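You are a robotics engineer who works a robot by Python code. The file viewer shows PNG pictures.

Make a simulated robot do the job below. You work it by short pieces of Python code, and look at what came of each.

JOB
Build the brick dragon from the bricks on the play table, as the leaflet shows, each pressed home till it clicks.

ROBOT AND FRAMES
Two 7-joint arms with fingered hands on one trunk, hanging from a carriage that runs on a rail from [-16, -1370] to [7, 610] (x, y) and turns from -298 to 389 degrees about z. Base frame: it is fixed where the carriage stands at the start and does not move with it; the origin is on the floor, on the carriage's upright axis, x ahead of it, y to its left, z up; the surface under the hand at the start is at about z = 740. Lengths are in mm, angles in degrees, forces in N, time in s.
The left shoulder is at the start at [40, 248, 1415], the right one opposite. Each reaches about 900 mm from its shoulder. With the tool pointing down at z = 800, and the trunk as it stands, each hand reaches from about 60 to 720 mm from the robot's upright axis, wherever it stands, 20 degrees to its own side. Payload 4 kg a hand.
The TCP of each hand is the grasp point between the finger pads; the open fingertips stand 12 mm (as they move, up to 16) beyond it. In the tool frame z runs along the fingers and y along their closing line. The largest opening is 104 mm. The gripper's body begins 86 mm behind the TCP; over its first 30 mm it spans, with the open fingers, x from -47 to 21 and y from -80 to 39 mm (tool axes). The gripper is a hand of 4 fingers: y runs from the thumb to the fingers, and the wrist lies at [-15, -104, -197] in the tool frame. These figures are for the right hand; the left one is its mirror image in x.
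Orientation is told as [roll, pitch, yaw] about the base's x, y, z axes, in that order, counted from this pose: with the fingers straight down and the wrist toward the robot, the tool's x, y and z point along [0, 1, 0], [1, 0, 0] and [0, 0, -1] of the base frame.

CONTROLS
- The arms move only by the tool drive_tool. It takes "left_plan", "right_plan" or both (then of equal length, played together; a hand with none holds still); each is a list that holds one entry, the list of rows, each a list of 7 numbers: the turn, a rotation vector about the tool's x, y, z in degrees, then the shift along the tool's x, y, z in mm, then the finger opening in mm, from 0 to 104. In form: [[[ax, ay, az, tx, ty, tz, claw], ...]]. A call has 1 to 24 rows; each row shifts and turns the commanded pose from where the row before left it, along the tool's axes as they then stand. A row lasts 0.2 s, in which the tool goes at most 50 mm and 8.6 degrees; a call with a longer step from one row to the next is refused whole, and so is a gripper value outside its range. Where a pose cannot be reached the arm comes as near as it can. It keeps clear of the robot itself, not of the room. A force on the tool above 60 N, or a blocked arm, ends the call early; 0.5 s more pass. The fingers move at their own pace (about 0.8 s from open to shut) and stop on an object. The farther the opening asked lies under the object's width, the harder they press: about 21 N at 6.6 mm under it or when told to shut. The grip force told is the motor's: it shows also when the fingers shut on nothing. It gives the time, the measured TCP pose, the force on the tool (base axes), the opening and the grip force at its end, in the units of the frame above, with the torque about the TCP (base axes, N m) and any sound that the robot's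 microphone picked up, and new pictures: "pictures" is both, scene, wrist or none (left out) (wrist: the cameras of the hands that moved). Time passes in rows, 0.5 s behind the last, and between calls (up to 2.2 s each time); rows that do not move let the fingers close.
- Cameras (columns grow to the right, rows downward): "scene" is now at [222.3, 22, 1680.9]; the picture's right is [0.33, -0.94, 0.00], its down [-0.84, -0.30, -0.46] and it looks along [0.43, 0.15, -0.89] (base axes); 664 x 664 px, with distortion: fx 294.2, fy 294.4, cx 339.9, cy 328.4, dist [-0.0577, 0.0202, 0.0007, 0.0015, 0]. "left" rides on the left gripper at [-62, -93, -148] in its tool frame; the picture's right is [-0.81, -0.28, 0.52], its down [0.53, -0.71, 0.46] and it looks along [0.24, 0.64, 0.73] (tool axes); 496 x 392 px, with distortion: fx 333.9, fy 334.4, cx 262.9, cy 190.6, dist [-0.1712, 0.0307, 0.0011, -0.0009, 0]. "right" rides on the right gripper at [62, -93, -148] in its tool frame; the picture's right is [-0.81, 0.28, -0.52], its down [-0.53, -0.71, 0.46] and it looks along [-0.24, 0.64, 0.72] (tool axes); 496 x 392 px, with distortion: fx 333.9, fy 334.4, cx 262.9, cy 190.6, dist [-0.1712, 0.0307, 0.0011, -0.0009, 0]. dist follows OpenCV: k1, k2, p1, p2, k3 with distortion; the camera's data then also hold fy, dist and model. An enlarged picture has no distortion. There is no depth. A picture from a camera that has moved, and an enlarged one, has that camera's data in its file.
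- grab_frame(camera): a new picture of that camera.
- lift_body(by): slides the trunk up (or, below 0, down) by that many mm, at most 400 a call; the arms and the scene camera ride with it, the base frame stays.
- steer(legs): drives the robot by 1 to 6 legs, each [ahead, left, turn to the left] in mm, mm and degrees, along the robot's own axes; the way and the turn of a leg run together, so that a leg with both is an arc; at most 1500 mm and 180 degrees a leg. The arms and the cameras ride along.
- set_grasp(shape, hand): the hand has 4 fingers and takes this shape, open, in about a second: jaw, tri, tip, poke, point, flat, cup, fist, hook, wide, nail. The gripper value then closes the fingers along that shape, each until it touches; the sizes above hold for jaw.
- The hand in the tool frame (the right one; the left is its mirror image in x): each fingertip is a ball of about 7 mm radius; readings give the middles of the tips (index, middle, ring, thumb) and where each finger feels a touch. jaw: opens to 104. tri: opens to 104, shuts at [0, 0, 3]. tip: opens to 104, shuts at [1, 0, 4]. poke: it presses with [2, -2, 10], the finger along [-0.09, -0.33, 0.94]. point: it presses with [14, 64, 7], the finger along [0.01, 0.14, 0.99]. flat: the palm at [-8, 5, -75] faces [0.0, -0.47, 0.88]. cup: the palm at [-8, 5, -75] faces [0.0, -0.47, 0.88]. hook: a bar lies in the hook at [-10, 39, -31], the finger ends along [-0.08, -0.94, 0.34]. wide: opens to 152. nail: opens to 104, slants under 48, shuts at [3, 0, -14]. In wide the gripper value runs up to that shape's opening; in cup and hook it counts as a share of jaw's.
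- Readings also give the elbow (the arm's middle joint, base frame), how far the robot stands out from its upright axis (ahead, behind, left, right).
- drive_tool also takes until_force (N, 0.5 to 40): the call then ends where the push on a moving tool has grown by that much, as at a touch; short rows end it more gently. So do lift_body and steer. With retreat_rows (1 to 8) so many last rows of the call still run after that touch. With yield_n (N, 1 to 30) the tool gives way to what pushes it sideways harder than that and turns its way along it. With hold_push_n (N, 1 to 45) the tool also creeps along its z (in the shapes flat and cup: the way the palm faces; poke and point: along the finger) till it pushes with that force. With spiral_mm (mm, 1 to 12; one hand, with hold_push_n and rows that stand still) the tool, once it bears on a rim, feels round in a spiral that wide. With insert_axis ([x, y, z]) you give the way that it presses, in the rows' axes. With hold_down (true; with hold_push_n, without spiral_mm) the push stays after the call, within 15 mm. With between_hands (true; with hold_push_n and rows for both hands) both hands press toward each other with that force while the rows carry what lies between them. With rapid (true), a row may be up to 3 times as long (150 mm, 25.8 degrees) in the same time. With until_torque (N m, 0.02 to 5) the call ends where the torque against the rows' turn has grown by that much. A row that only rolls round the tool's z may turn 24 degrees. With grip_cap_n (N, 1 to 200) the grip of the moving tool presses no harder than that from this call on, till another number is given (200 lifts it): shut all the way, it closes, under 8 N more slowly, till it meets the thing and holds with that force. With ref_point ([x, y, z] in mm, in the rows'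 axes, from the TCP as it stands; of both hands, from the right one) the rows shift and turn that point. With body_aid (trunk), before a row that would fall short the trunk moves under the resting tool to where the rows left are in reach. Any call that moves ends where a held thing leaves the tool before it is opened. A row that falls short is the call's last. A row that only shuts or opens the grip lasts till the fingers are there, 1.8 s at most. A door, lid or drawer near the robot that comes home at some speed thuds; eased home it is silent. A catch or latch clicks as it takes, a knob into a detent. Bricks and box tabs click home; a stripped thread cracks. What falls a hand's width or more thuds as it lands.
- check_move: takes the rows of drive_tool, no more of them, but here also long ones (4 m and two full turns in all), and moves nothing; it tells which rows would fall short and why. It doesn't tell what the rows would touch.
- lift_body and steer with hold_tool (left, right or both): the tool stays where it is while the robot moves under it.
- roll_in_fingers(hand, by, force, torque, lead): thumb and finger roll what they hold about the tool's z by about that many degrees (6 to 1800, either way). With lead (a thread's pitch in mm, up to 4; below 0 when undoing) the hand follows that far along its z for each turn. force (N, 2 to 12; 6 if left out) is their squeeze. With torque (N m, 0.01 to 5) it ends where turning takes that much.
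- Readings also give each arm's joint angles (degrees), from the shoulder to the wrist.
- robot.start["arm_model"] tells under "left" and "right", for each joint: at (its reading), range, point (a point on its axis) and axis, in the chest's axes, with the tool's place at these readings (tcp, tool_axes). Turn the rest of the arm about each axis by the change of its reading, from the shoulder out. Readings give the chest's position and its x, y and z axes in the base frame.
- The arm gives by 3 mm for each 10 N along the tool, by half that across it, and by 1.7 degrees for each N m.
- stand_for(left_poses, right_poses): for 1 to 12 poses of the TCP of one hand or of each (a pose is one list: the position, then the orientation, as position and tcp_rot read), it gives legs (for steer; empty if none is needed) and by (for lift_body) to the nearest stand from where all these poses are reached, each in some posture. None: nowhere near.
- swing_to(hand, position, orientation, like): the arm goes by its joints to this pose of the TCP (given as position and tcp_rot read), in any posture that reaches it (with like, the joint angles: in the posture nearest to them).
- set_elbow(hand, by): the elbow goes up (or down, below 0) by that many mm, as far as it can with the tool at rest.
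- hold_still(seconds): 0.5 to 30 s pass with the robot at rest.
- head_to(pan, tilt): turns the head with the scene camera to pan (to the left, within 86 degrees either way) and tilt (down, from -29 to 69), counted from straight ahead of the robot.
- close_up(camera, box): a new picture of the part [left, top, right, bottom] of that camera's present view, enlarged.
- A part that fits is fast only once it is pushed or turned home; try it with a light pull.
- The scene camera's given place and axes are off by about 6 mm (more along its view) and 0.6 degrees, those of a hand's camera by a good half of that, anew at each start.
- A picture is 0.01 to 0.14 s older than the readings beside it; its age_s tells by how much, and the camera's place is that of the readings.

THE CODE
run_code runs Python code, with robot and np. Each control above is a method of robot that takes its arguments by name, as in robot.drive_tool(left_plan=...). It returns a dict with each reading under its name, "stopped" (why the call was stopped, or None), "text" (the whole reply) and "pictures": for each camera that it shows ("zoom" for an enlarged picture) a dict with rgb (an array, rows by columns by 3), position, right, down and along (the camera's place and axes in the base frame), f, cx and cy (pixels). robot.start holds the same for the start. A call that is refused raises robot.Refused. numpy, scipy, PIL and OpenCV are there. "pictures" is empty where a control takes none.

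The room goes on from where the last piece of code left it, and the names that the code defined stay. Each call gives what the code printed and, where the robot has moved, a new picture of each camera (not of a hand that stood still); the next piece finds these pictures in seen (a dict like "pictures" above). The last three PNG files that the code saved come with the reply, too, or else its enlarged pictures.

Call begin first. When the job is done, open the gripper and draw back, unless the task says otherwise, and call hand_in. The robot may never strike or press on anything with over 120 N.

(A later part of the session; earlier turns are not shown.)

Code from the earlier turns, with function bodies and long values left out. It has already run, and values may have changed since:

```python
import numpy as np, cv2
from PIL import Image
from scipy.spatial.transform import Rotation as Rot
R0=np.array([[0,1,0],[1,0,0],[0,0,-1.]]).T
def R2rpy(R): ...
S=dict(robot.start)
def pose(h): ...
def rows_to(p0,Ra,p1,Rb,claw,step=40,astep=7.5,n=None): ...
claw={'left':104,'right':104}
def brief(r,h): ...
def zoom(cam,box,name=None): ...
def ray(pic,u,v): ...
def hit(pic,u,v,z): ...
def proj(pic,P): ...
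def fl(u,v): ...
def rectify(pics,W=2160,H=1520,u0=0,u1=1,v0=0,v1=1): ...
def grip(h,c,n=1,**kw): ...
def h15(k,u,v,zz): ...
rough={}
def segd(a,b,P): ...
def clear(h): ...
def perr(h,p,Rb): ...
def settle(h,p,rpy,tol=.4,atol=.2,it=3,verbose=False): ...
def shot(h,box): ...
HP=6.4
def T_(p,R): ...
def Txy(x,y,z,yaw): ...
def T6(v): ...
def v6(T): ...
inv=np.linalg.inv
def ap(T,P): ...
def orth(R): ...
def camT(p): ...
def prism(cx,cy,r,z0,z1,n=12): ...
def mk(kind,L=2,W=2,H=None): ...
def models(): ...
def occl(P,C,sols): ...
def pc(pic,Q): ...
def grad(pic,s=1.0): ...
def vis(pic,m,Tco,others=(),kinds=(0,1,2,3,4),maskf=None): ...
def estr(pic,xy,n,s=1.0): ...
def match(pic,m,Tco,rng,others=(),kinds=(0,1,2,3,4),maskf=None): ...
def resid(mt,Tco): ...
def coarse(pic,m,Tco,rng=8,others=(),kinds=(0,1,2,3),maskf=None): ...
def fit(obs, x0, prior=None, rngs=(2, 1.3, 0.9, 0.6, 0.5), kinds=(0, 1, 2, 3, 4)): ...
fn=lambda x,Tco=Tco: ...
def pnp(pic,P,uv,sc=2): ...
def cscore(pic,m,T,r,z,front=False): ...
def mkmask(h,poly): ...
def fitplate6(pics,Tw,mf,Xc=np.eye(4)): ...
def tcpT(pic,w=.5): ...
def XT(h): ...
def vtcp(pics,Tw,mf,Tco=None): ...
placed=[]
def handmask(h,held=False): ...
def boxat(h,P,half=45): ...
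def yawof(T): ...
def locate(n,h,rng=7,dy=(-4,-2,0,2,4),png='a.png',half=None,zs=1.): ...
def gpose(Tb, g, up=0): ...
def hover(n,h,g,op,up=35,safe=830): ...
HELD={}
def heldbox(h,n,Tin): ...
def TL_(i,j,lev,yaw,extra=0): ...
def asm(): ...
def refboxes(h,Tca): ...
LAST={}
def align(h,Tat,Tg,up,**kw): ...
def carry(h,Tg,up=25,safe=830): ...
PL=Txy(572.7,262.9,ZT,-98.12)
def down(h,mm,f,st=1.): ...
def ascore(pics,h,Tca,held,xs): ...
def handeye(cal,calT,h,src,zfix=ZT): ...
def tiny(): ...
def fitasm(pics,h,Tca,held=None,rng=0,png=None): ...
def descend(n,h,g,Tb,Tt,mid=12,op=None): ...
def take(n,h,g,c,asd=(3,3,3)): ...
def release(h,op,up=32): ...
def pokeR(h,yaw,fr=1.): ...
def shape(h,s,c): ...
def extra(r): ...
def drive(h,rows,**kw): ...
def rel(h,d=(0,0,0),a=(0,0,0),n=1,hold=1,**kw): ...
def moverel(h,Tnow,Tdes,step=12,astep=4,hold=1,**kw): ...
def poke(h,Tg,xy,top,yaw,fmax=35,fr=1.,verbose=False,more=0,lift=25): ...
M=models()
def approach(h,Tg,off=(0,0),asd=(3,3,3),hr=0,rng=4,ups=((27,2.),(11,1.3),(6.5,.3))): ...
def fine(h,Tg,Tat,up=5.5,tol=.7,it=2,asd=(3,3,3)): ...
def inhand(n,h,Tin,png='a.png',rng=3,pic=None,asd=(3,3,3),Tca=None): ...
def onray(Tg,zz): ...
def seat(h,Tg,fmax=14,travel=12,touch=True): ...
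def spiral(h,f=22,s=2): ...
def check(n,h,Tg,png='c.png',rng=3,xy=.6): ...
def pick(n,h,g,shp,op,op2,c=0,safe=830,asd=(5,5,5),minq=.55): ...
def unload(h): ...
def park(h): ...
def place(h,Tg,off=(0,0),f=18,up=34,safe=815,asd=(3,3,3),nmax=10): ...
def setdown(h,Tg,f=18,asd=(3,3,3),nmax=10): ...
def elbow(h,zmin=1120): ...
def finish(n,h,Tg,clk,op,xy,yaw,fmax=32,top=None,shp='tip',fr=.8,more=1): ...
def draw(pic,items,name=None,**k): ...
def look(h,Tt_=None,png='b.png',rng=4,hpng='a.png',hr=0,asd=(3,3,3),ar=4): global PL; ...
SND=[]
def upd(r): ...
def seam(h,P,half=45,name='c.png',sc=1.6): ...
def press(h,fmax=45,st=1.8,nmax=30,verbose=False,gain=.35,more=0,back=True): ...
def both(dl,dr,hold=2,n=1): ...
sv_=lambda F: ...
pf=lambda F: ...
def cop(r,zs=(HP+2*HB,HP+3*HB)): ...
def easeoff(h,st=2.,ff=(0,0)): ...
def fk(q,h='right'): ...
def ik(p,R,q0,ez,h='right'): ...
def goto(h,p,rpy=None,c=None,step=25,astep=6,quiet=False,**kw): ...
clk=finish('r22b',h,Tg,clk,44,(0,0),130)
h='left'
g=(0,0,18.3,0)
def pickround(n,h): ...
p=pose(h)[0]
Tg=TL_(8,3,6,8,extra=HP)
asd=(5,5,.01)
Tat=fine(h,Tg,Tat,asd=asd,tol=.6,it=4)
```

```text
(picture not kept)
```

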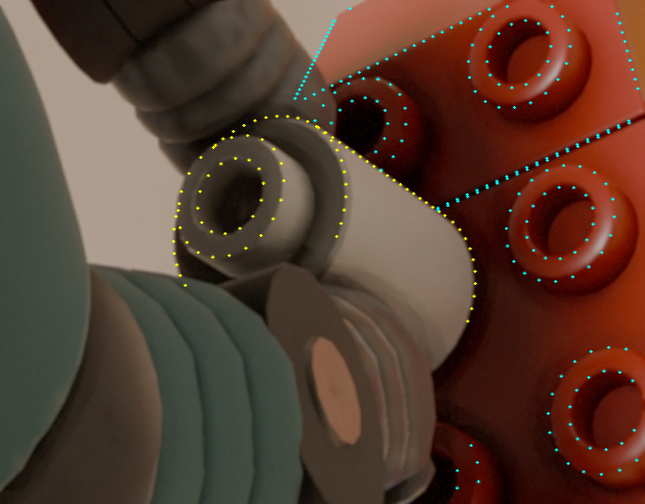

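```python
_inhand=inhand;ZFIX={}
def inhand(n,h,Tin,png='a.png',rng=3,pic=None,asd=(3,3,3),Tca=None):
    if n not in ZFIX: return _inhand(n,h,Tin,png,rng,pic,asd,Tca)
    m=M[n];pic=pic or shot(h,heldbox(h,n,Tin));mf=handmask(h,True);Xi=inv(XT(h));oth=[] if Tca is None else [(M[k],Tca@T) for k,T in placed]
    T0=Tin.copy();C=XT(h)[:3,3];d=ap(T0,np.array([[0,0,12.]]))[0]-C;T0[:3,3]+=d*(ZFIX[n]-T0[2,3])/d[2]
    x,info=fit([(pic,m,lambda x:Xi@T0@T6(x),lambda x:oth,mf)],np.zeros(6),prior=lambda x:.4*x/np.r_[2,2,.05,3,3,.01],rngs=(1.2,1,.7,.5,.4,.4))
    T=T0@T6(x);Rr=Rot.from_matrix(R0@T[:3,:3]).as_euler('xyz',degrees=True)
    LAST['ih']='hand %s %s %.2f'%(T[:3,3].round(1),Rr.round(1),info['inl']);LAST['ihq']=info['inl']
    if Tca is None: print(LAST['ih'])
    if png: draw(pic,[(m,Xi@T)]+oth,png,maskf=mf,sc=1.3,cols=[(255,255,0)]+[(0,255,255)]*30)
    HELD[h]=(n,T);return T
ZFIX['wB']=18.2
Tat=look(h,Tg,rng=2,asd=asd);Tat=fine(h,Tg,Tat,asd=asd,tol=.6,it=4)
E=LAST['E'];assert np.hypot(E[0],E[1])<1.1
r=rel(h,(0,0,-5),n=7,hold=0,until_force=1.5);brief(r,h);Tat=look(h,Tg,rng=2,asd=asd,hpng='c.png')
```

```text
plate [556.8 277.1 738.7] -101.7 0.58 | hand [-0.8 -0.9 18.2] [-2.4  3.5 -0.1] 0.81 | vs seat [-2.7 -1.7  7.1 -0.3  0.7 -0.1]
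plate [556.8 276.2 739. ] -101.7 0.59 | hand [-1.1 -1.3 18.2] [-3.1  4.6 -0.1] 0.86 | vs seat [-0.  -1.7  5.8 -0.5  1.4  0.4]
plate [555.3 277.2 738.3] -101.8 0.58 | hand [-1.2 -1.4 18.2] [-3.7  5.1 -0.2] 0.87 | vs seat [-0.6  0.5  4.8 -0.5  0.5 -0.1]
plate [556.1 277.2 739.3] -101.7 0.59 | hand [-1.1 -1.6 18.2] [-3.6  5.6 -0.2] 0.90 | vs seat [-0.  -0.1  4.9  0.1  0.4 -0.2]
left pos [557.8, 236.4, 890.4] rot [3.2, -5.0, -94.0] F [0.0, 0.0, 0.4] w 9.5 gf 8.8 stop stopped in row 4 (left hand): the force on the tool changed by as much as was asked; the commanded pose now lies on the row's line, as far along as the tool got t 1212.6
plate [555.9 277.3 739.2] -101.8 0.59 | hand [-1.6 -1.6 18.2] [-4.2  5.7 -0.2] 0.87 | vs seat [ 0.1  0.   4.9 -0.5  0.6 -0.1]
at 1213 s; pictures: scene, c.png
```

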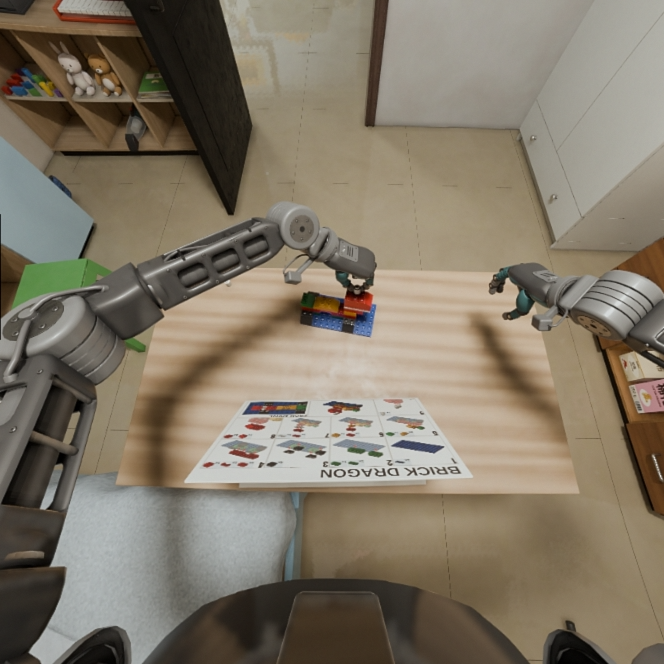

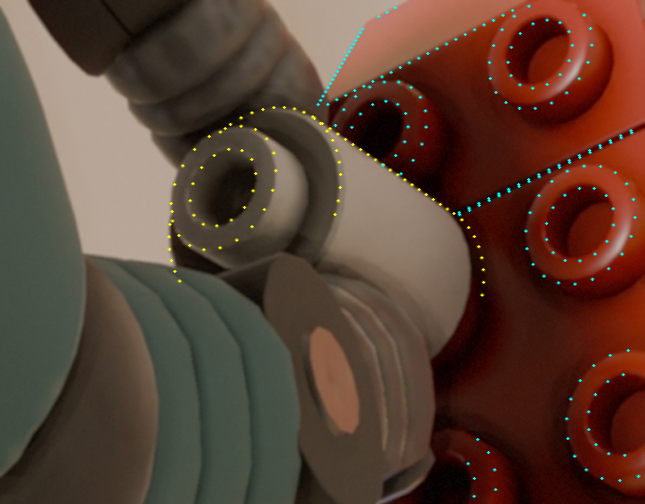

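```python
r=rel(h,(0,0,5),n=2);Tin_=T_([-.1,.2,18.4],inv(gpose(np.eye(4),(0,0,18.4,0)))[:3,:3]);HELD[h]=('wB',Tin_)
Tat0=LAST['Tat'].copy();Tat0[2,3]+=5;r=align(h,Tat0,Tg,10,hold=2,astep=2,step=3);brief(r,h)
goto('right',[515,125,895],pokeR('right',15,1.2))
def stereo(n,Tg,T0,png='c.png'):
    # pose of the piece in the plate frame from both hand cameras
    global PL
    keep=dict(HELD);obs=[];dat={}
    for hh in('right','left'):
        HELD.clear();Tat=look(hh,rng=4.8,png=None,ar=2);assert LAST['ok'];Tca=LAST['Tca'];W=T_(*pose(hh))@XT(hh)@Tca@T0
        pic=shot(hh,boxat(hh,ap(W,np.array([[0,0,6.]]))[0],42));mf=handmask(hh,True) if hh=='left' else None;oth=[(M[k],Tca@T) for k,T in placed]
        top=[(pic,M[k],(lambda x,T=T,Tca=Tca:Tca@T_(x,np.eye(3))@T),(lambda x,k=k,Tca=Tca:[(M[k2],Tca@T2) for k2,T2 in placed if k2!=k]+[(M[n],Tca@T0)]),mf) for k,T in placed if k in('r22b','rs','r24')]
        x,info=fit(top,np.zeros(3),prior=lambda x:x*1.,rngs=(1,.7,.5,.4),kinds=(0,3,4));Tca=Tca@T_(x,np.eye(3));oth=[(M[k],Tca@T) for k,T in placed]
        dat[hh]=(pic,Tca,oth,mf,inv(Tca)@inv(XT(hh)));obs.append((pic,M[n],(lambda x,Tca=Tca:Tca@T0@T6(x)),(lambda x,oth=oth:oth),mf))
    HELD.update(keep)
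    x,info=fit(obs,np.zeros(6),prior=lambda x:.4*x/np.array([3,3,3,.6,.6,.01]),rngs=(1.6,1.2,.8,.5,.4));T=T0@T6(x)
    print('stereo vs seat',v6(inv(Tg)@T).round(1),info['inl'],'in hand',(inv(dat['left'][4])@T)[:3,3])
    ims=[draw(dat[hh][0],[(M[n],dat[hh][1]@T)]+dat[hh][2],None,maskf=dat[hh][3],sc=1.2,cols=[(255,255,0)]+[(0,255,255)]*30) for hh in('left','right')]
    hh_=min(i.shape[0] for i in ims);Image.fromarray(np.hstack([i[:hh_] for i in ims])).save(png)
    return T,dat['left'][4]
T,Tat=stereo('wB',Tg,Tg@Txy(0,0,10,0))
```

```text
left pos [558.0, 236.6, 895.9] rot [-0.6, 0.0, -93.6] F [0.2, 0.6, 0.6] w 9.5 gf 8.8 stop None t 1214.6
right at [514.4, 124.3, 896.1] [6.6, -23.0, 13.8] [259, 183, 183, 168, [204.0, -246.0, 1155.0]]
plate [557.3 279.8 739.7] -101.1 0.57
plate [556.  276.8 738.4] -101.8 0.54
stereo vs seat [ 0.5  0.1 11.1 -0.7  0.4 -0. ] 0.72 in hand [-0.51  0.05 17.98]
at 1218 s; pictures: scene, right, left, c.png
```

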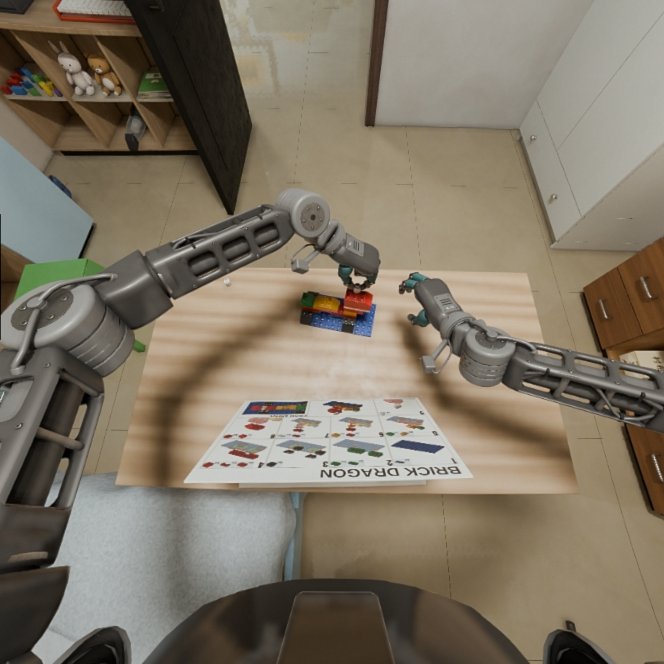

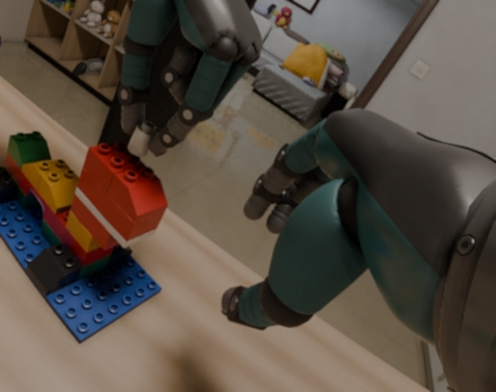

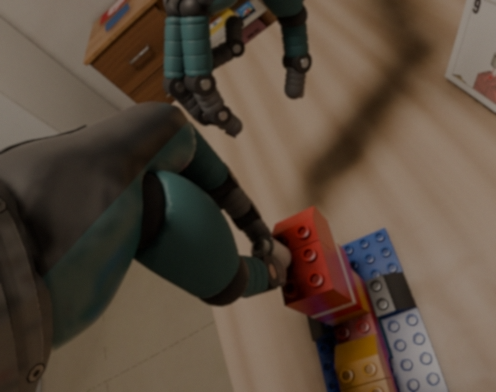

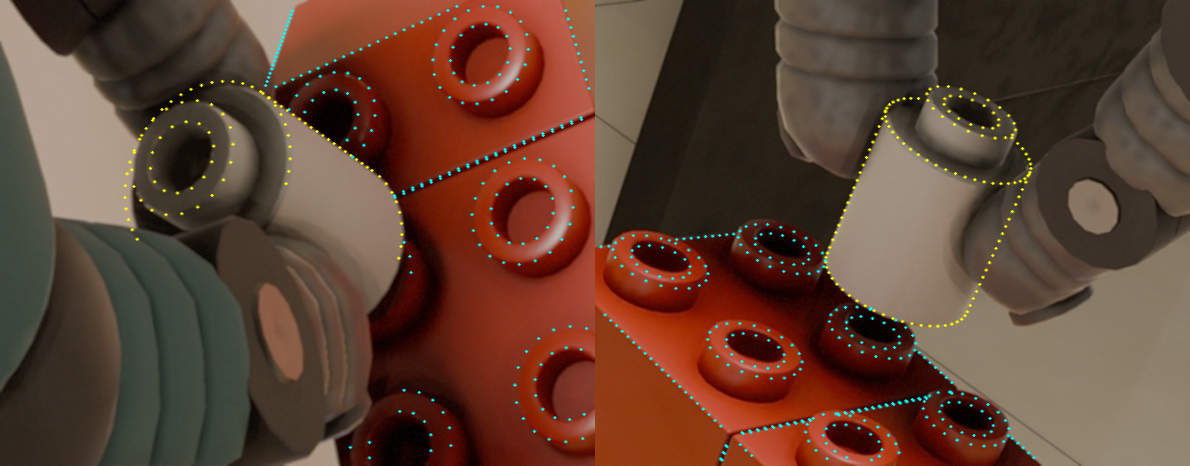

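```python
def setround(n,Tg,T,Tat,off=(0,0)):
    for up in (5.8,5.,4.8):
        e=(inv(Tg)@T)[:3,3]
        if up<5.5 and np.hypot(e[0]-off[0],e[1]-off[1])<.55: break
        d=Tg[:3,:3]@(np.array([off[0],off[1],up])-e);D=T_(d,np.eye(3));moverel(h,Tat,D@Tat,hold=2,step=3);T,Tat=stereo(n,Tg,D@T)
    e=(inv(Tg)@T)[:3,3];assert np.hypot(e[0],e[1])<1.2
    out=[];lat=np.zeros(2);clk=False;tot=np.zeros(3)
    for k in range(16):
        d=np.r_[lat,-.8];r=rel(h,d,hold=2);tot+=d;F=np.array(r[h+'_mean force']);out.append(pf(F).tolist())
        e=F[:2]-.08*PL[:2,0]*max(F[2]-1,0);lat=np.clip(.3*e*(np.abs(e)>.35),-.5,.5)
        if 'click' in r['text']: clk=True;break
        if 'pop' in r['text'] or F[2]>7.5: break
    print(out,tot,r.get(h+'_touch'));easeoff(h,st=1.)
    T,Tat=stereo(n,Tg,Tg@Txy(0,0,0 if clk else 1.5,0));return clk,T,Tat
clk,T,Tat=setround('wB',Tg,T,Tat);print(clk)
```

```text
plate [557.3 279.4 739.6] -101.2 0.58
plate [556.7 277.2 738.7] -101.7 0.54
stereo vs seat [-0.1  0.2  5.3 -1.2  0.6  0. ] 0.73 in hand [-0.63 -0.09 17.81]
   [heard: click at 1225.2]
[[-0.2, -0.1, 0.0], [-0.1, -0.3, 1.0], [0.9, -0.1, 1.7], [0.7, 0.0, 2.4], [-0.9, 0.5, 3.7], [-0.1, -0.2, 3.6], [0.1, -0.4, 4.0], [0.0, -0.3, 4.3], [-0.8, -0.0, 5.7]] [ 0.1  -0.12 -7.2 ] [[-0.7, 7.6, 4.5], None, None, [-0.9, -8.7, 3.2]]
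plate [557.3 279.4 739.6] -101.2 0.57
plate [556.4 277.5 738.4] -101.7 0.57
stereo vs seat [ 0.1  0.1  0.5 -0.2  0.1 -0. ] 0.76 in hand [-0.69 -0.18 17.46]
True
at 1227 s; pictures: scene, left, c.png
```

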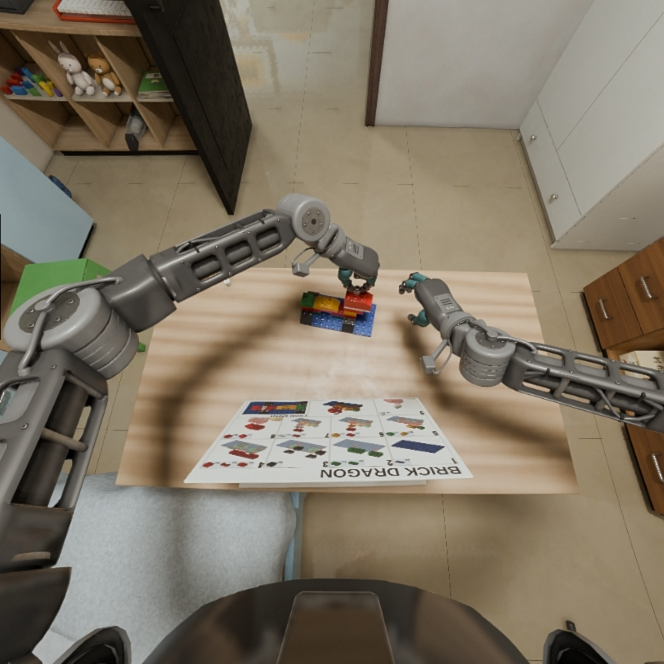

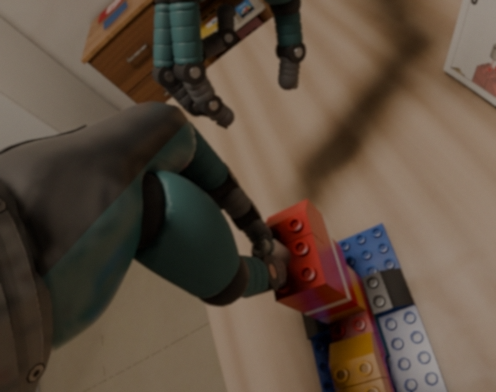

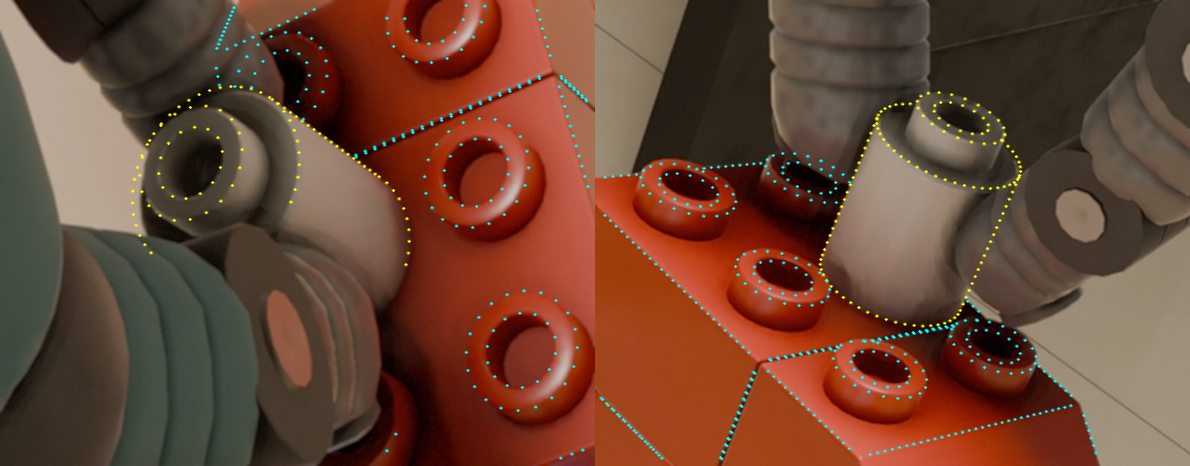

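```python
r=release(h,28,up=40);placed.append(('wB',Tg));tiny()
goto(h,[590,380,935],[0,0,-70],quiet=True);goto(h,[630,560,900],[0,0,-40]);print(S['left_joint angles'])
g=(0,0,18.3,0);rough['wA'][2]=-40;rough['wA'][0]-=2
hover('wA',h,g,34,safe=850)
Tb,Tt,info=locate('wA',h,dy=(0,),png=None,half=42,zs=.5);rough['wA'][2]=-40
Tin=pickround('wA',h)
```

```text
released 29.3 [-0.3, 0.3, -0.2] None []
[]left at [630.1, 562.5, 896.8] [-0.5, 0.0, -39.7] [237, 317, 352, 336, [244.0, 775.0, 1178.0]]
[75.1, 55.8, -90.0, 83.3, 94.1, -40.9, -17.5]
left at [650.6, 592.6, 794.3] [-0.3, -0.1, -40.0] [212, 274, 344, 307, [262.0, 740.0, 1126.0]]
wA at [649.46 593.47 739.41 -38.74] {'n': 110, 'nv': 114, 'inl': 0.83, 'med': 0.053, 'sd': [0.31, 0.09, 0.5, 4.19]}
wA at [649.49 593.49 739.42 -39.26] {'n': 109, 'nv': 114, 'inl': 0.85, 'med': 0.048, 'sd': [0.36, 0.1, 0.59, 4.46]}
wA at [650.01 593.94 739.42 -37.5 ] {'n': 116, 'nv': 123, 'inl': 0.8, 'med': 0.046, 'sd': [0.4, 0.08, 0.59, 3.97]}
[-0.4, -1.0, -0.7]
wA at [650.14 594.44 739.4  -39.34] {'n': 140, 'nv': 148, 'inl': 0.83, 'med': 0.05, 'sd': [0.45, 0.08, 0.58, 4.23]}
in tool [-0.65 -0.51 19.49]
wA at [650.14 594.46 739.39 -40.  ] {'n': 139, 'nv': 147, 'inl': 0.88, 'med': 0.055, 'sd': [0.45, 0.07, 0.58, 3.97]}
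in tool [-0.56 -0.67 19.61]
wA at [648.48 593.8  739.37 -39.29] {'n': 142, 'nv': 149, 'inl': 0.87, 'med': 0.052, 'sd': [0.45, 0.08, 0.58, 3.04]}
in tool [ 0.19  0.1  19.22]
11.4 9.1 [[-0.5, 7.0, 4.4], None, None, [0.4, -7.7, 3.4]]
hand [ 0.3 -0.6 19.1] [-0.   1.2 -0. ] 0.85
11.4 8.7 [[-0.9, 7.0, 4.5], None, None, [-0.4, -7.5, 2.8]]
hand [ 0.3 -0.5 19.1] [-0.1  1.   0. ] 0.81
at 1247 s; pictures: scene, left, t.png, c.png
```

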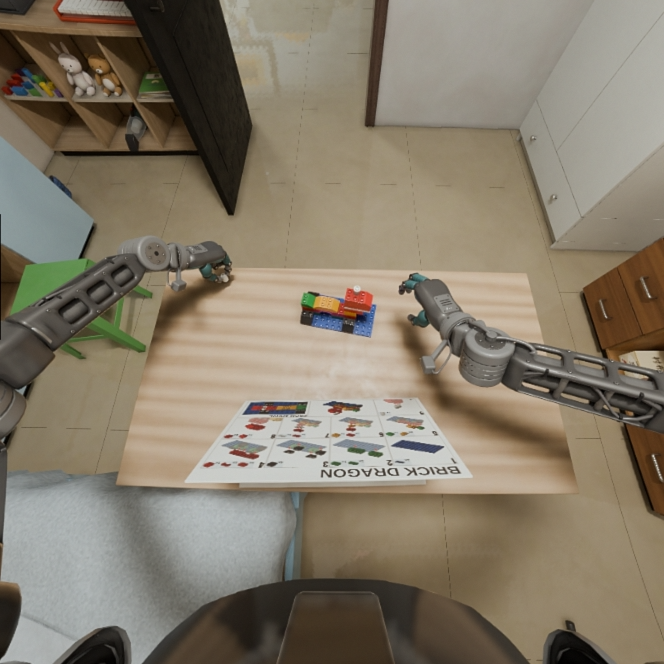

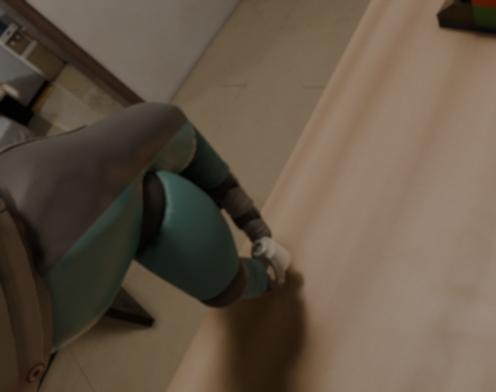

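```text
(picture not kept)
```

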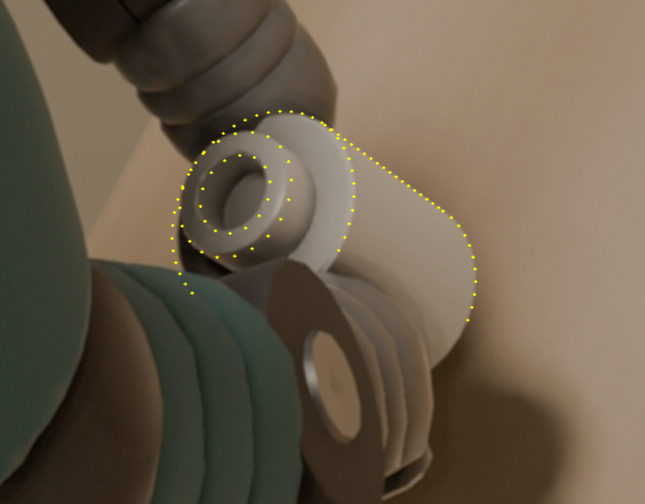

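```python
Tin_=T_([0.,-.5,18.6],inv(gpose(np.eye(4),(0,0,18.4,0)))[:3,:3]);HELD[h]=('wA',Tin_)
p=pose(h)[0];goto(h,[p[0]-30,p[1]-10,938],quiet=True);elbow(h)
Tg=TL_(8,2,6,0,extra=HP)
carry(h,Txy(0,-4,0,0)@Tg,up=36,safe=940);print(S['left_joint angles'])
keep=HELD.pop(h);Tat=look(h,rng=5,png=None);HELD[h]=keep;assert LAST['ok']
r=align(h,Tat,Txy(0,-3,0,0)@Tg,26,hold=2,step=5)
T,Tat=stereo('wA',Tg,Txy(0,-3,26,0)@Tg)
e=(inv(Tg)@T)[:3,3];D=T_(np.array([0,-2.,11])-e,np.eye(3));assert np.hypot(e[0],e[1]+3)<2.5
moverel(h,Tat,D@Tat,hold=2,step=3);print(S['left_wrist_force']);T,Tat=stereo('wA',Tg,D@T)
```

```text
left at [537.5, 239.1, 924.3] [0.2, -0.2, -101.9] [203, 264, 280, 321, [352.0, 612.0, 1156.0]]
[76.5, 20.4, -87.0, 75.6, 108.0, -61.1, -55.5]
plate [555.4 276.8 738.6] -101.9 0.57
plate [557.1 279.4 738.9] -101.1 0.56
plate [556.3 277.  738.1] -101.9 0.58
stereo vs seat [-0.  -1.3 25.4 -0.5  0.4 -0. ] 0.59 in hand [ 0.1  -0.49 19.35]
[0.0, 0.1, -0.5]
plate [557.  279.5 739. ] -101.1 0.58
plate [555.4 276.3 738.5] -101.8 0.60
stereo vs seat [-1.  -1.1 12.3 -0.9  0.9 -0. ] 0.73 in hand [ 0.19 -0.47 19.19]
at 1259 s; pictures: scene, left, c.png
```

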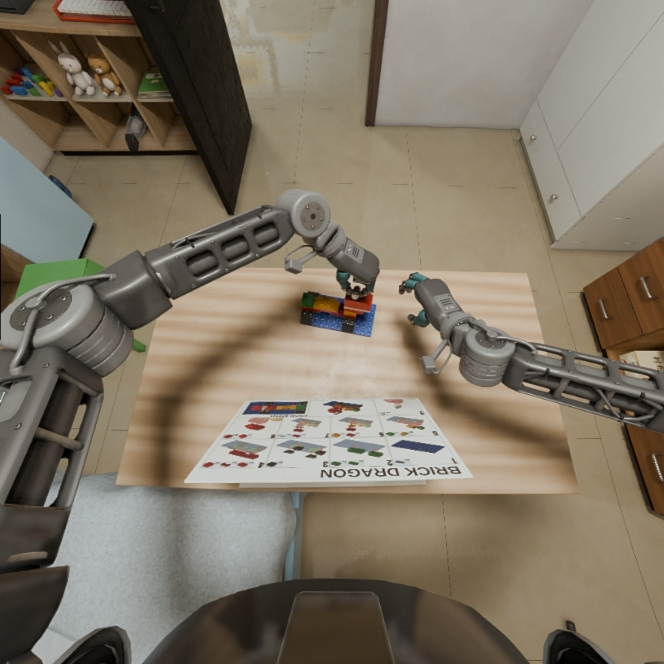

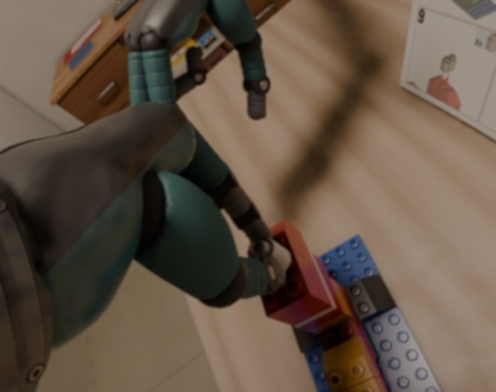

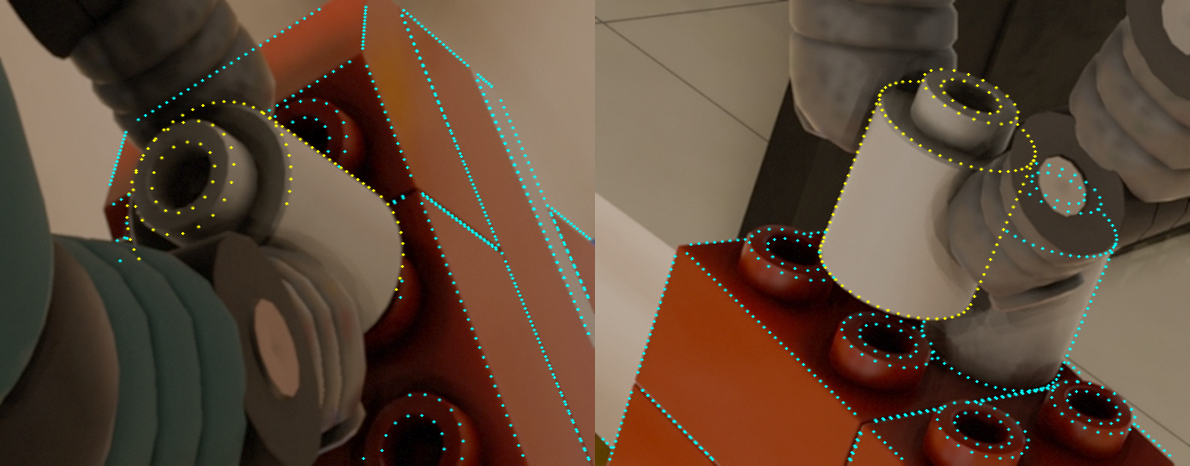

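```python
clk,T,Tat=setround('wA',Tg,T,Tat,off=(0,-.25));print(clk)
```

```text
plate [557.  279.5 738.9] -101.1 0.57
plate [556.2 277.2 739.5] -101.9 0.63
stereo vs seat [-1.  -1.1  5.4 -1.3  1.2  0. ] 0.77 in hand [ 0.11 -0.49 19.05]
plate [556.9 279.5 738.9] -101.1 0.56
plate [556.  277.  738.7] -101.8 0.62
stereo vs seat [ 0.7 -0.5  4.5 -1.3  1.6 -0. ] 0.76 in hand [ 0.13 -0.69 19.01]
plate [557.3 279.4 738.9] -101.0 0.57
plate [556.  276.3 738.9] -101.7 0.62
stereo vs seat [ 0.5 -0.2  4.4 -1.4  1.6 -0. ] 0.8 in hand [ 0.16 -0.5  19.15]
   [heard: click at 1268.2]
[[-0.8, -0.6, 0.4], [-0.1, -0.6, 1.8], [0.1, -0.7, 2.3], [-0.2, 0.6, 1.9], [0.7, 0.3, 2.1], [0.3, -0.1, 3.9], [-0.1, -0.1, 3.2], [0.0, 0.2, 4.2], [-0.5, -1.0, 5.6], [-0.6, -1.8, 6.6]] [-0.52  0.38 -8.  ] [[-0.8, 7.3, 3.4], None, None, [0.4, -8.6, 3.0]]
plate [557.  279.7 739. ] -101.0 0.55
plate [556.2 276.6 739.1] -101.7 0.63
stereo vs seat [-0.  -0.4  0.5 -0.3  0.3 -0. ] 0.76 in hand [ 0.41 -0.25 18.7 ]
True
at 1270 s; pictures: scene, left, c.png
```

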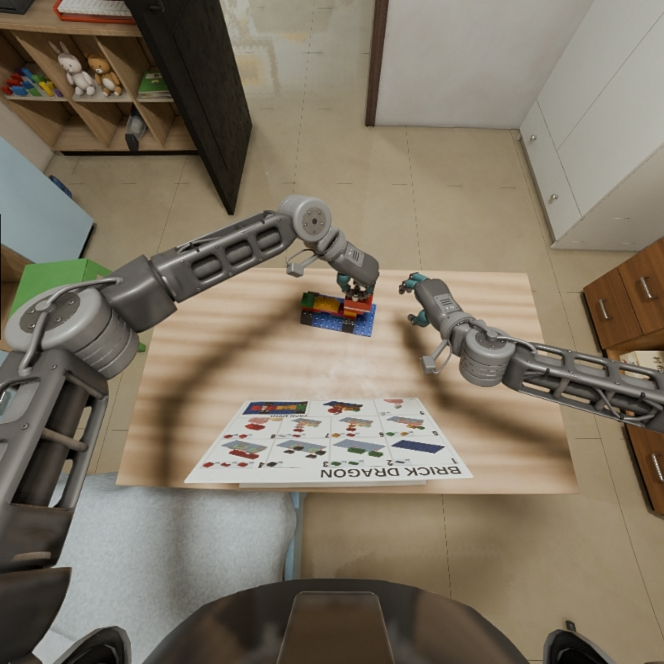

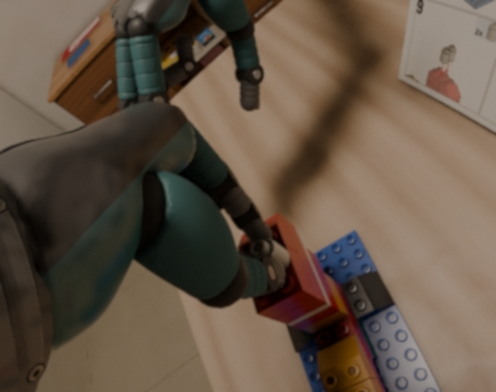

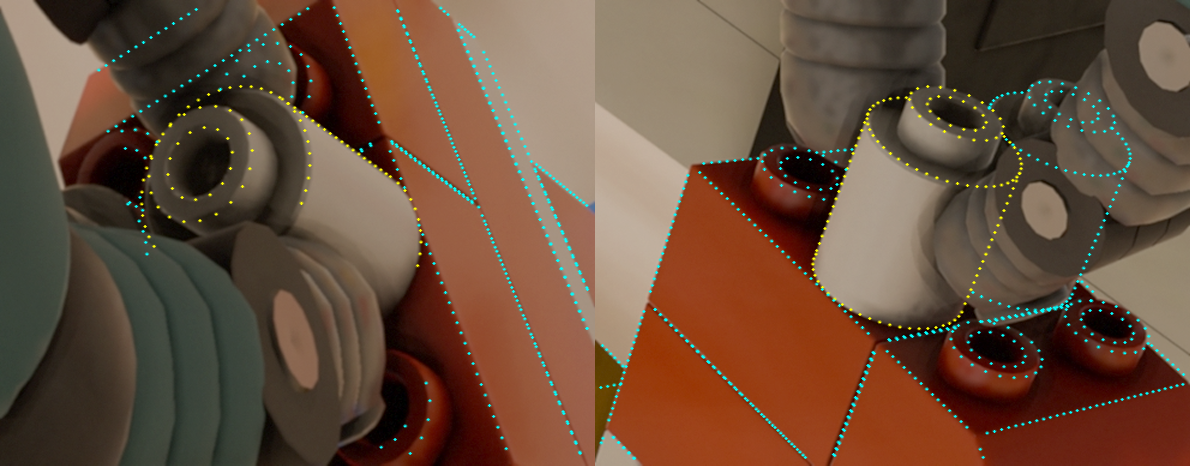

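```python
r=release(h,28,up=45);placed.append(('wA',Tg))
goto(h,[560,400,945],[0,0,-70],quiet=True)
goto(h,[500,430,850],pokeR('left',-35,1.3))
goto('right',[500,150,850],pokeR('right',5,1.5))
def upright(z,sc=1.5):
    im=draw(z,[],None,sc=sc);a=np.degrees(np.arctan2(z['right'][2],-z['down'][2]));H,W=im.shape[:2]
    Mx=cv2.getRotationMatrix2D((W/2,H/2),a,1);Mx[:,2]+=[40,90];return cv2.warpAffine(im,Mx,(W+80,H+180))
zr=shot('right',boxat('right',ap(PL,np.array([[15,-10,70.]]))[0],125));Image.fromarray(upright(zr,1.8)).save('c.png')
zl=shot('left',boxat('left',ap(PL,np.array([[-20,-10,60.]]))[0],125));Image.fromarray(upright(zl,1.8)).save('d.png')
print(SND,[n for n,T in placed])
```

```text
released 29.9 [-0.6, 0.0, 0.3] None []
[]left at [500.9, 428.5, 849.9] [-7.2, -25.2, -33.0] [222, 168, 177, 137, [141.0, 803.0, 1085.0]]
Traceback (most recent call last):
  File "code108", line 5, in <module>
    goto('right',[500,150,850],pokeR('right',5,1.5))
    ~~~~^^^^^^^^^^^^^^^^^^^^^^^^^^^^^^^^^^^^^^^^^^^^
  File "code98", line 11, in goto
    if min(cl['upper'],cl['fore'])<135 or cl['elbow'][2]<1040: raise Exception('near leaflet %s %s'%(cl,r[h+'_joint angles']))
                                                               ^^^^^^^^^^^^^^^^^^^^^^^^^^^^^^^^^^^^^^^^^^^^^^^^^^^^^^^^^^^^^^^
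Exception: near leaflet {'upper': 240, 'fore': 110, 'hand': 111, 'cam': 111, 'elbow': [216.0, -212.0, 1097.0]} [53.3, 53.5, -97.7, 121.2, -22.6, -61.4, 107.0]
at 1280 s; pictures: scene, right, left
```

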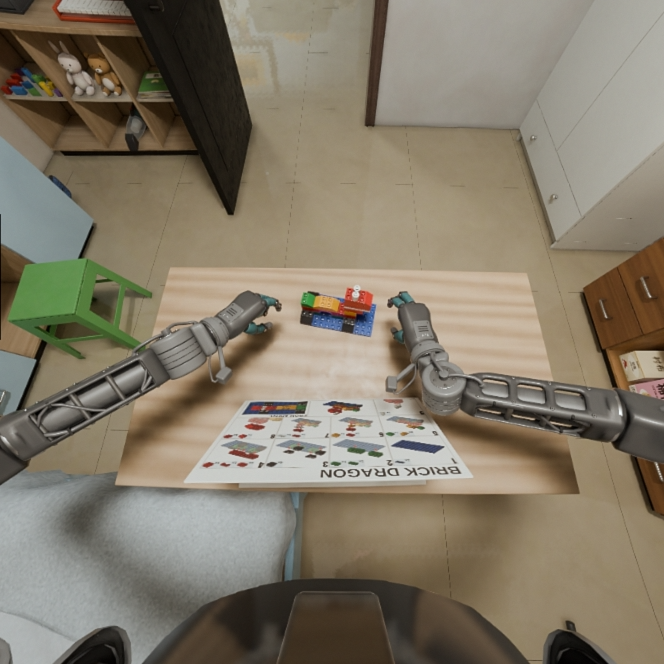

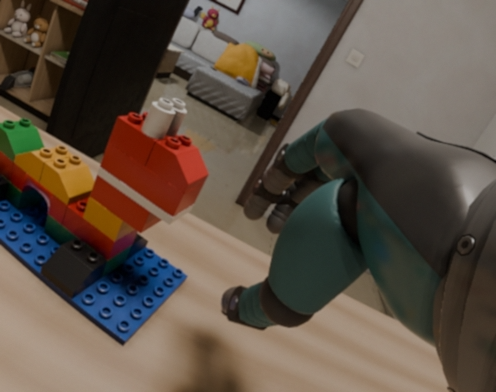

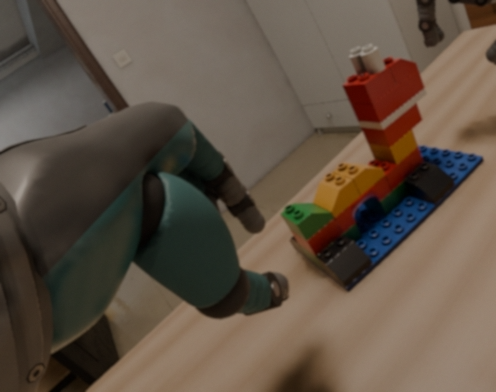

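```python
z1=shot('right',[60,90,220,260]);z2=shot('right',[0,150,160,310]);z3=shot('left',[275,165,420,295]);z4=shot('left',[335,35,470,200])
def up2(a,b,name):
    ims=[draw(z,[],None,sc=1.7) for z in(a,b)];H=max(i.shape[0] for i in ims)
    Image.fromarray(np.hstack([np.pad(i,((0,H-i.shape[0]),(0,0),(0,0))) for i in ims])).save(name)
up2(z1,z2,'c.png');up2(z3,z4,'d.png')
zt=zoom('scene',[285,260,395,370]);Image.fromarray(zt['rgb']).save('e.png')
print(SND,[n for n,T in placed])
```

```text
[(1002.4, 'heard: pop'), (1024.4, 'heard: click'), (1048.2, 'heard: pop'), (1049.6, 'heard: click'), (1099.6, 'heard: click'), (1174.7, 'heard: click'), (1225.2, 'heard: click'), (1268.2, 'heard: click')] ['g23', 'g24', 'ksA', 'ksB', 'ksC', 'ksD', 'arch', 'r23a', 'r22a', 'gs', 'ysA', 'ysB', 'y22', 'r23b', 'w24', 'r24', 'rs', 'r22b', 'wB', 'wA']
at 1280 s; pictures: c.png, d.png, e.png
```

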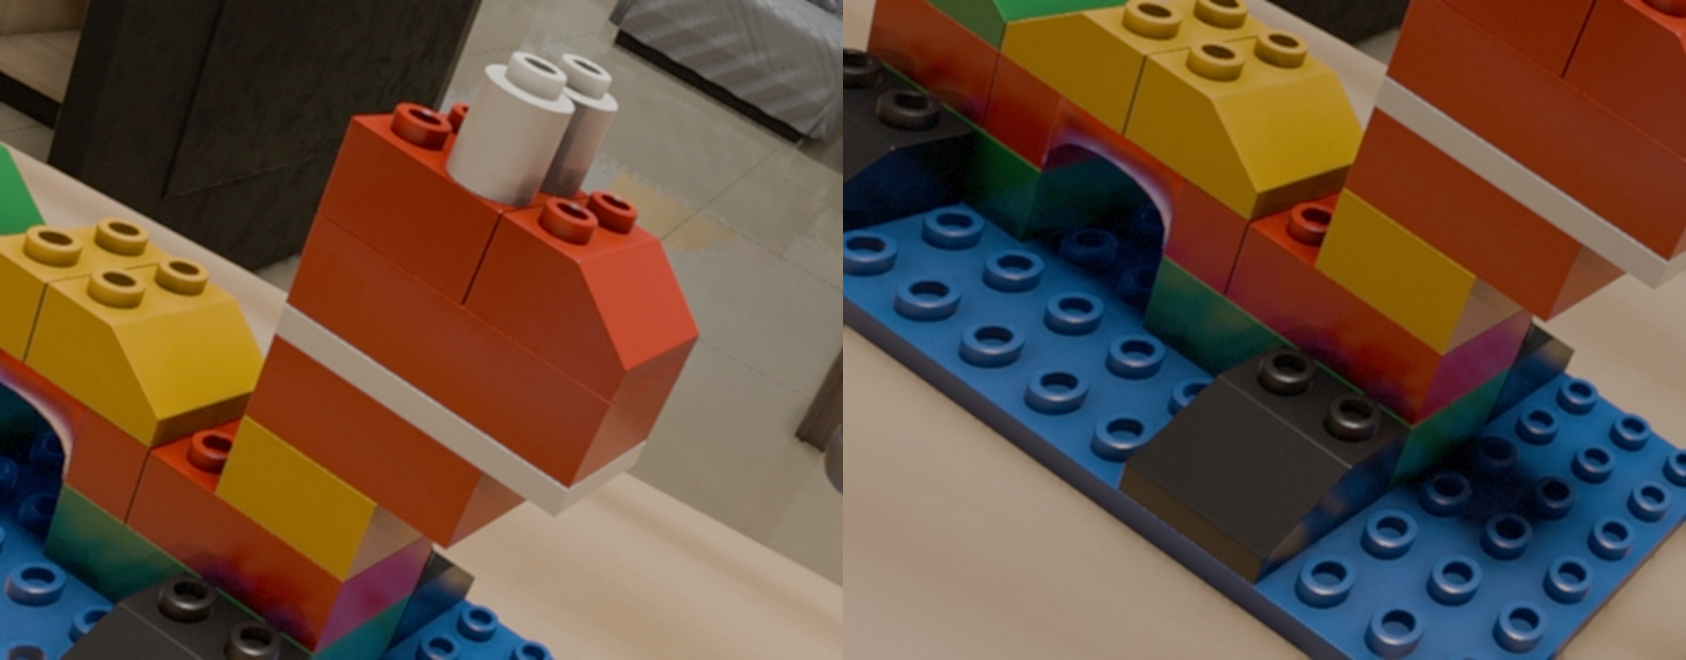

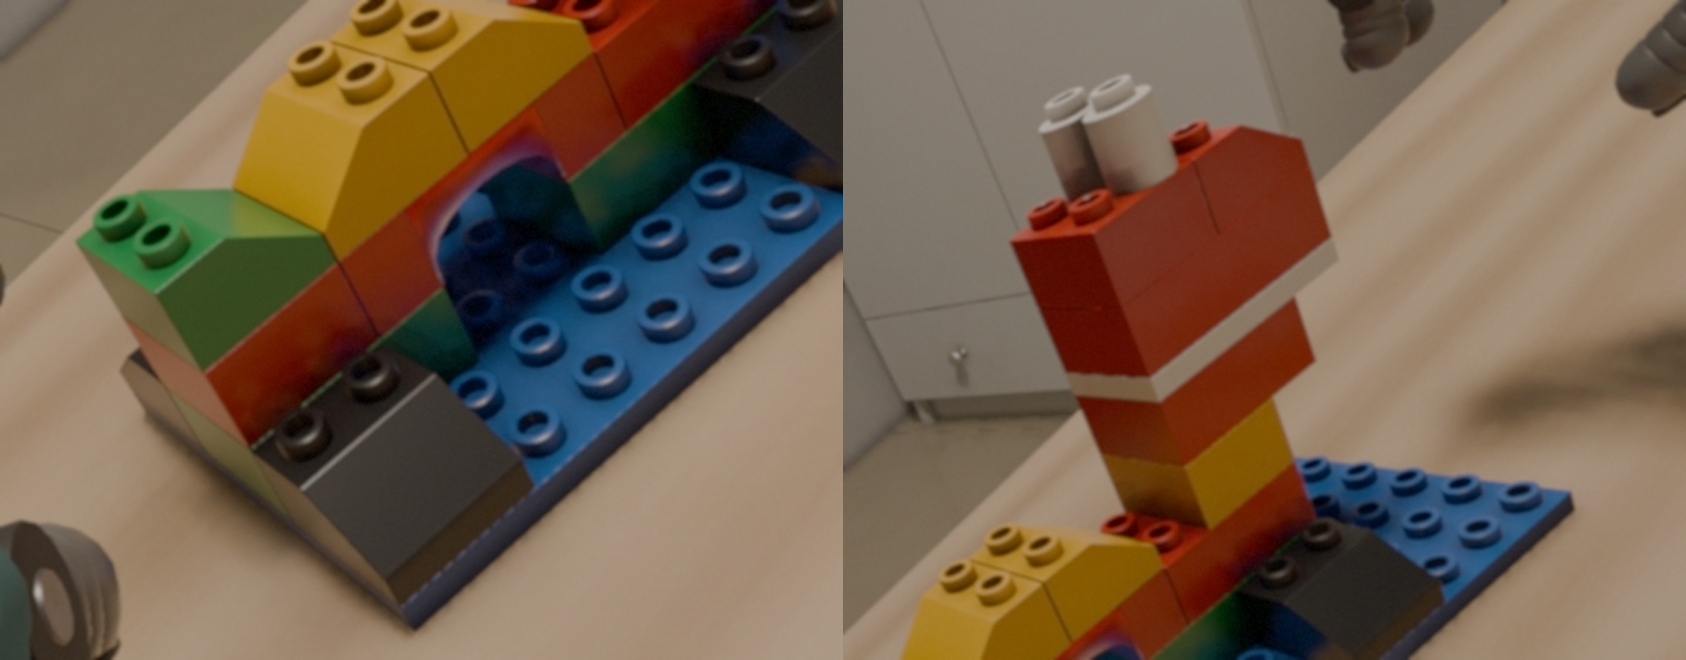

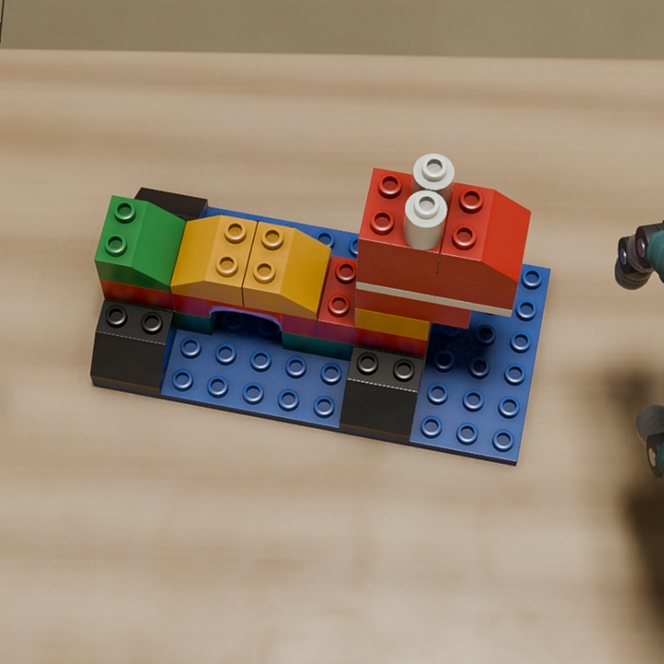

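```python
r = rel('left',(0,40,50),n=3)
r = rel('right',(10,-60,60),n=4)
print(S['text'] if isinstance(S,dict) and 'text' in S else S)
```

```text
clock: 1282.7
left_position: [501.2, 468.6, 899.9]
left_tcp_rot: [-7.1, -25.0, -33.1]
left_wrist_force: [0.3, 0.1, 0.3]
left_moment: [-0.02, -0.02, 0.02]
left_gripper_width: 29.9
left_gripper_force: 0.0
left_shape: tip
left_fingertips: [[0.5, 22.4, 4.3], [8.7, -3.9, -47.2], [24.1, -6.6, -56.7], [0.4, -22.5, 3.0]]
left_joint angles: [38.8, 72.9, -67.9, 119.8, 30.8, -13.7, 43.3]
left_elbow: [130.0, 825.5, 1143.9]
right_position: [513.0, 90.9, 912.6]
right_tcp_rot: [8.5, -29.2, 2.8]
right_wrist_force: [-0.7, 0.0, 0.5]
right_moment: [-0.02, -0.01, -0.02]
right_gripper_width: 44.4
right_gripper_force: 0.1
right_shape: tri
right_fingertips: [[9.0, 28.7, 4.6], [-8.8, 29.2, 4.1], [-25.1, -7.2, -55.6], [-0.3, -29.3, 2.5]]
right_joint angles: [59.6, 66.3, -95.1, 128.4, -14.3, -53.9, 102.8]
right_elbow: [178.3, -256.6, 1149.6]
right joints allow a turn about the tool's z of: [110.0, -320.0]
trunk travel left (down, up): [-352.0, 411.0]
robot x, y, heading: [-0.3, 276.8, 0.0]
stands out: [555.0, 94.0, 624.0, 601.0]
chest position: [3.9, 276.0, 1230.9]
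chest axes: [[1.0, 0.0001, 0.0], [-0.0001, 1.0, 0.0001], [0.0, -0.0001, 1.0]]
head pan, tilt: [0.0, 68.7]
at 1283 s; pictures: scene, right, left
```

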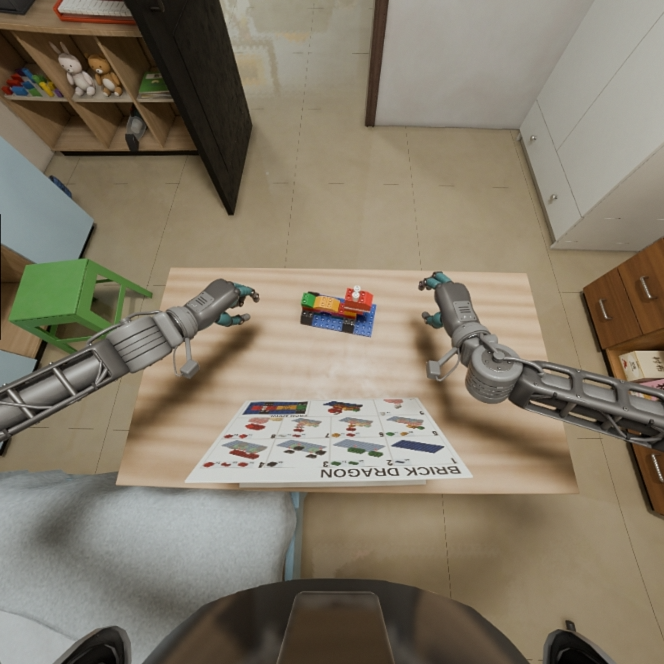

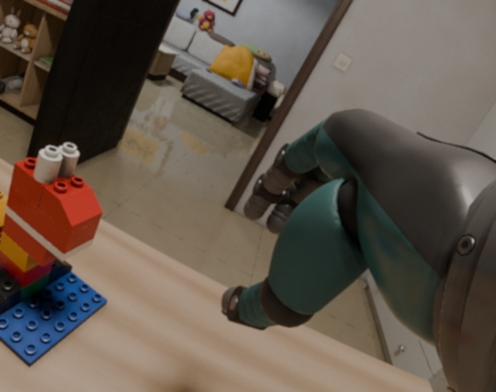

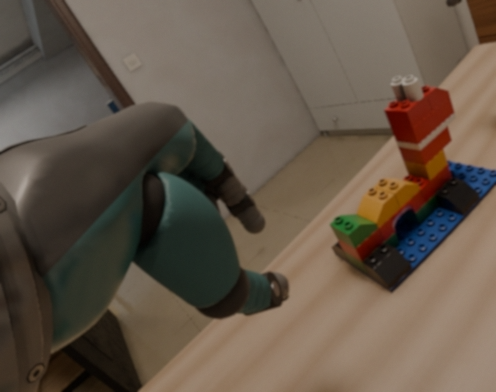

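```python
rel('left',(0,80,30),n=3)
rel('right',(0,-90,25),n=3)
grip('left',104)
grip('right',104)
r = robot.hold_still(seconds=2.0)
print(r['text'])
print(SND[-5:])
zoom('scene',[280,260,400,360],'final_model.png')
zoom('scene',[180,380,480,500],'final_leaflet.png')
```

```text
clock: 1298.0
left_position: [499.8, 547.2, 929.5]
left_tcp_rot: [-7.1, -25.0, -33.1]
left_wrist_force: [0.4, -0.2, -0.8]
left_mean force: [-0.05, 0.25, 0.02]
left_moment: [0.0, 0.0, 0.03]
left_gripper_width: 94.9
left_gripper_force: 0.1
left_shape: tip
left_fingertips: [[0.4, 55.5, 2.9], [8.7, -3.9, -47.2], [24.1, -6.6, -56.7], [1.2, -58.4, 0.8]]
left_joint angles: [68.7, 84.6, -96.0, 118.3, 99.3, -5.4, -18.6]
left_elbow: [100.3, 845.6, 1203.3]
right_position: [511.9, 0.3, 934.4]
right_tcp_rot: [8.3, -29.2, 2.6]
right_wrist_force: [0.0, 0.1, -0.1]
right_mean force: [-0.15, 0.05, 0.24]
right_moment: [-0.02, -0.04, -0.01]
right_gripper_width: 98.4
right_gripper_force: 0.1
right_shape: tri
right_fingertips: [[8.4, 57.5, 3.2], [-9.3, 58.8, 3.5], [-25.1, -7.2, -55.6], [1.0, -58.6, 0.0]]
right_joint angles: [60.3, 82.2, -92.2, 129.2, -13.0, -38.5, 103.3]
right_elbow: [106.8, -290.0, 1192.3]
trunk travel left (down, up): [-353.0, 410.0]
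robot x, y, heading: [-0.3, 276.8, 0.0]
stands out: [574.0, 94.0, 637.0, 635.0]
chest position: [3.2, 276.4, 1229.4]
chest axes: [[1.0, 0.0, 0.0], [0.0, 1.0, 0.0], [0.0, 0.0, 1.0]]
head pan, tilt: [0.0, 68.7]
[(1049.6, 'heard: click'), (1099.6, 'heard: click'), (1174.7, 'heard: click'), (1225.2, 'heard: click'), (1268.2, 'heard: click')]
at 1298 s; pictures: scene, right, left, final_model.png, final_leaflet.png
```

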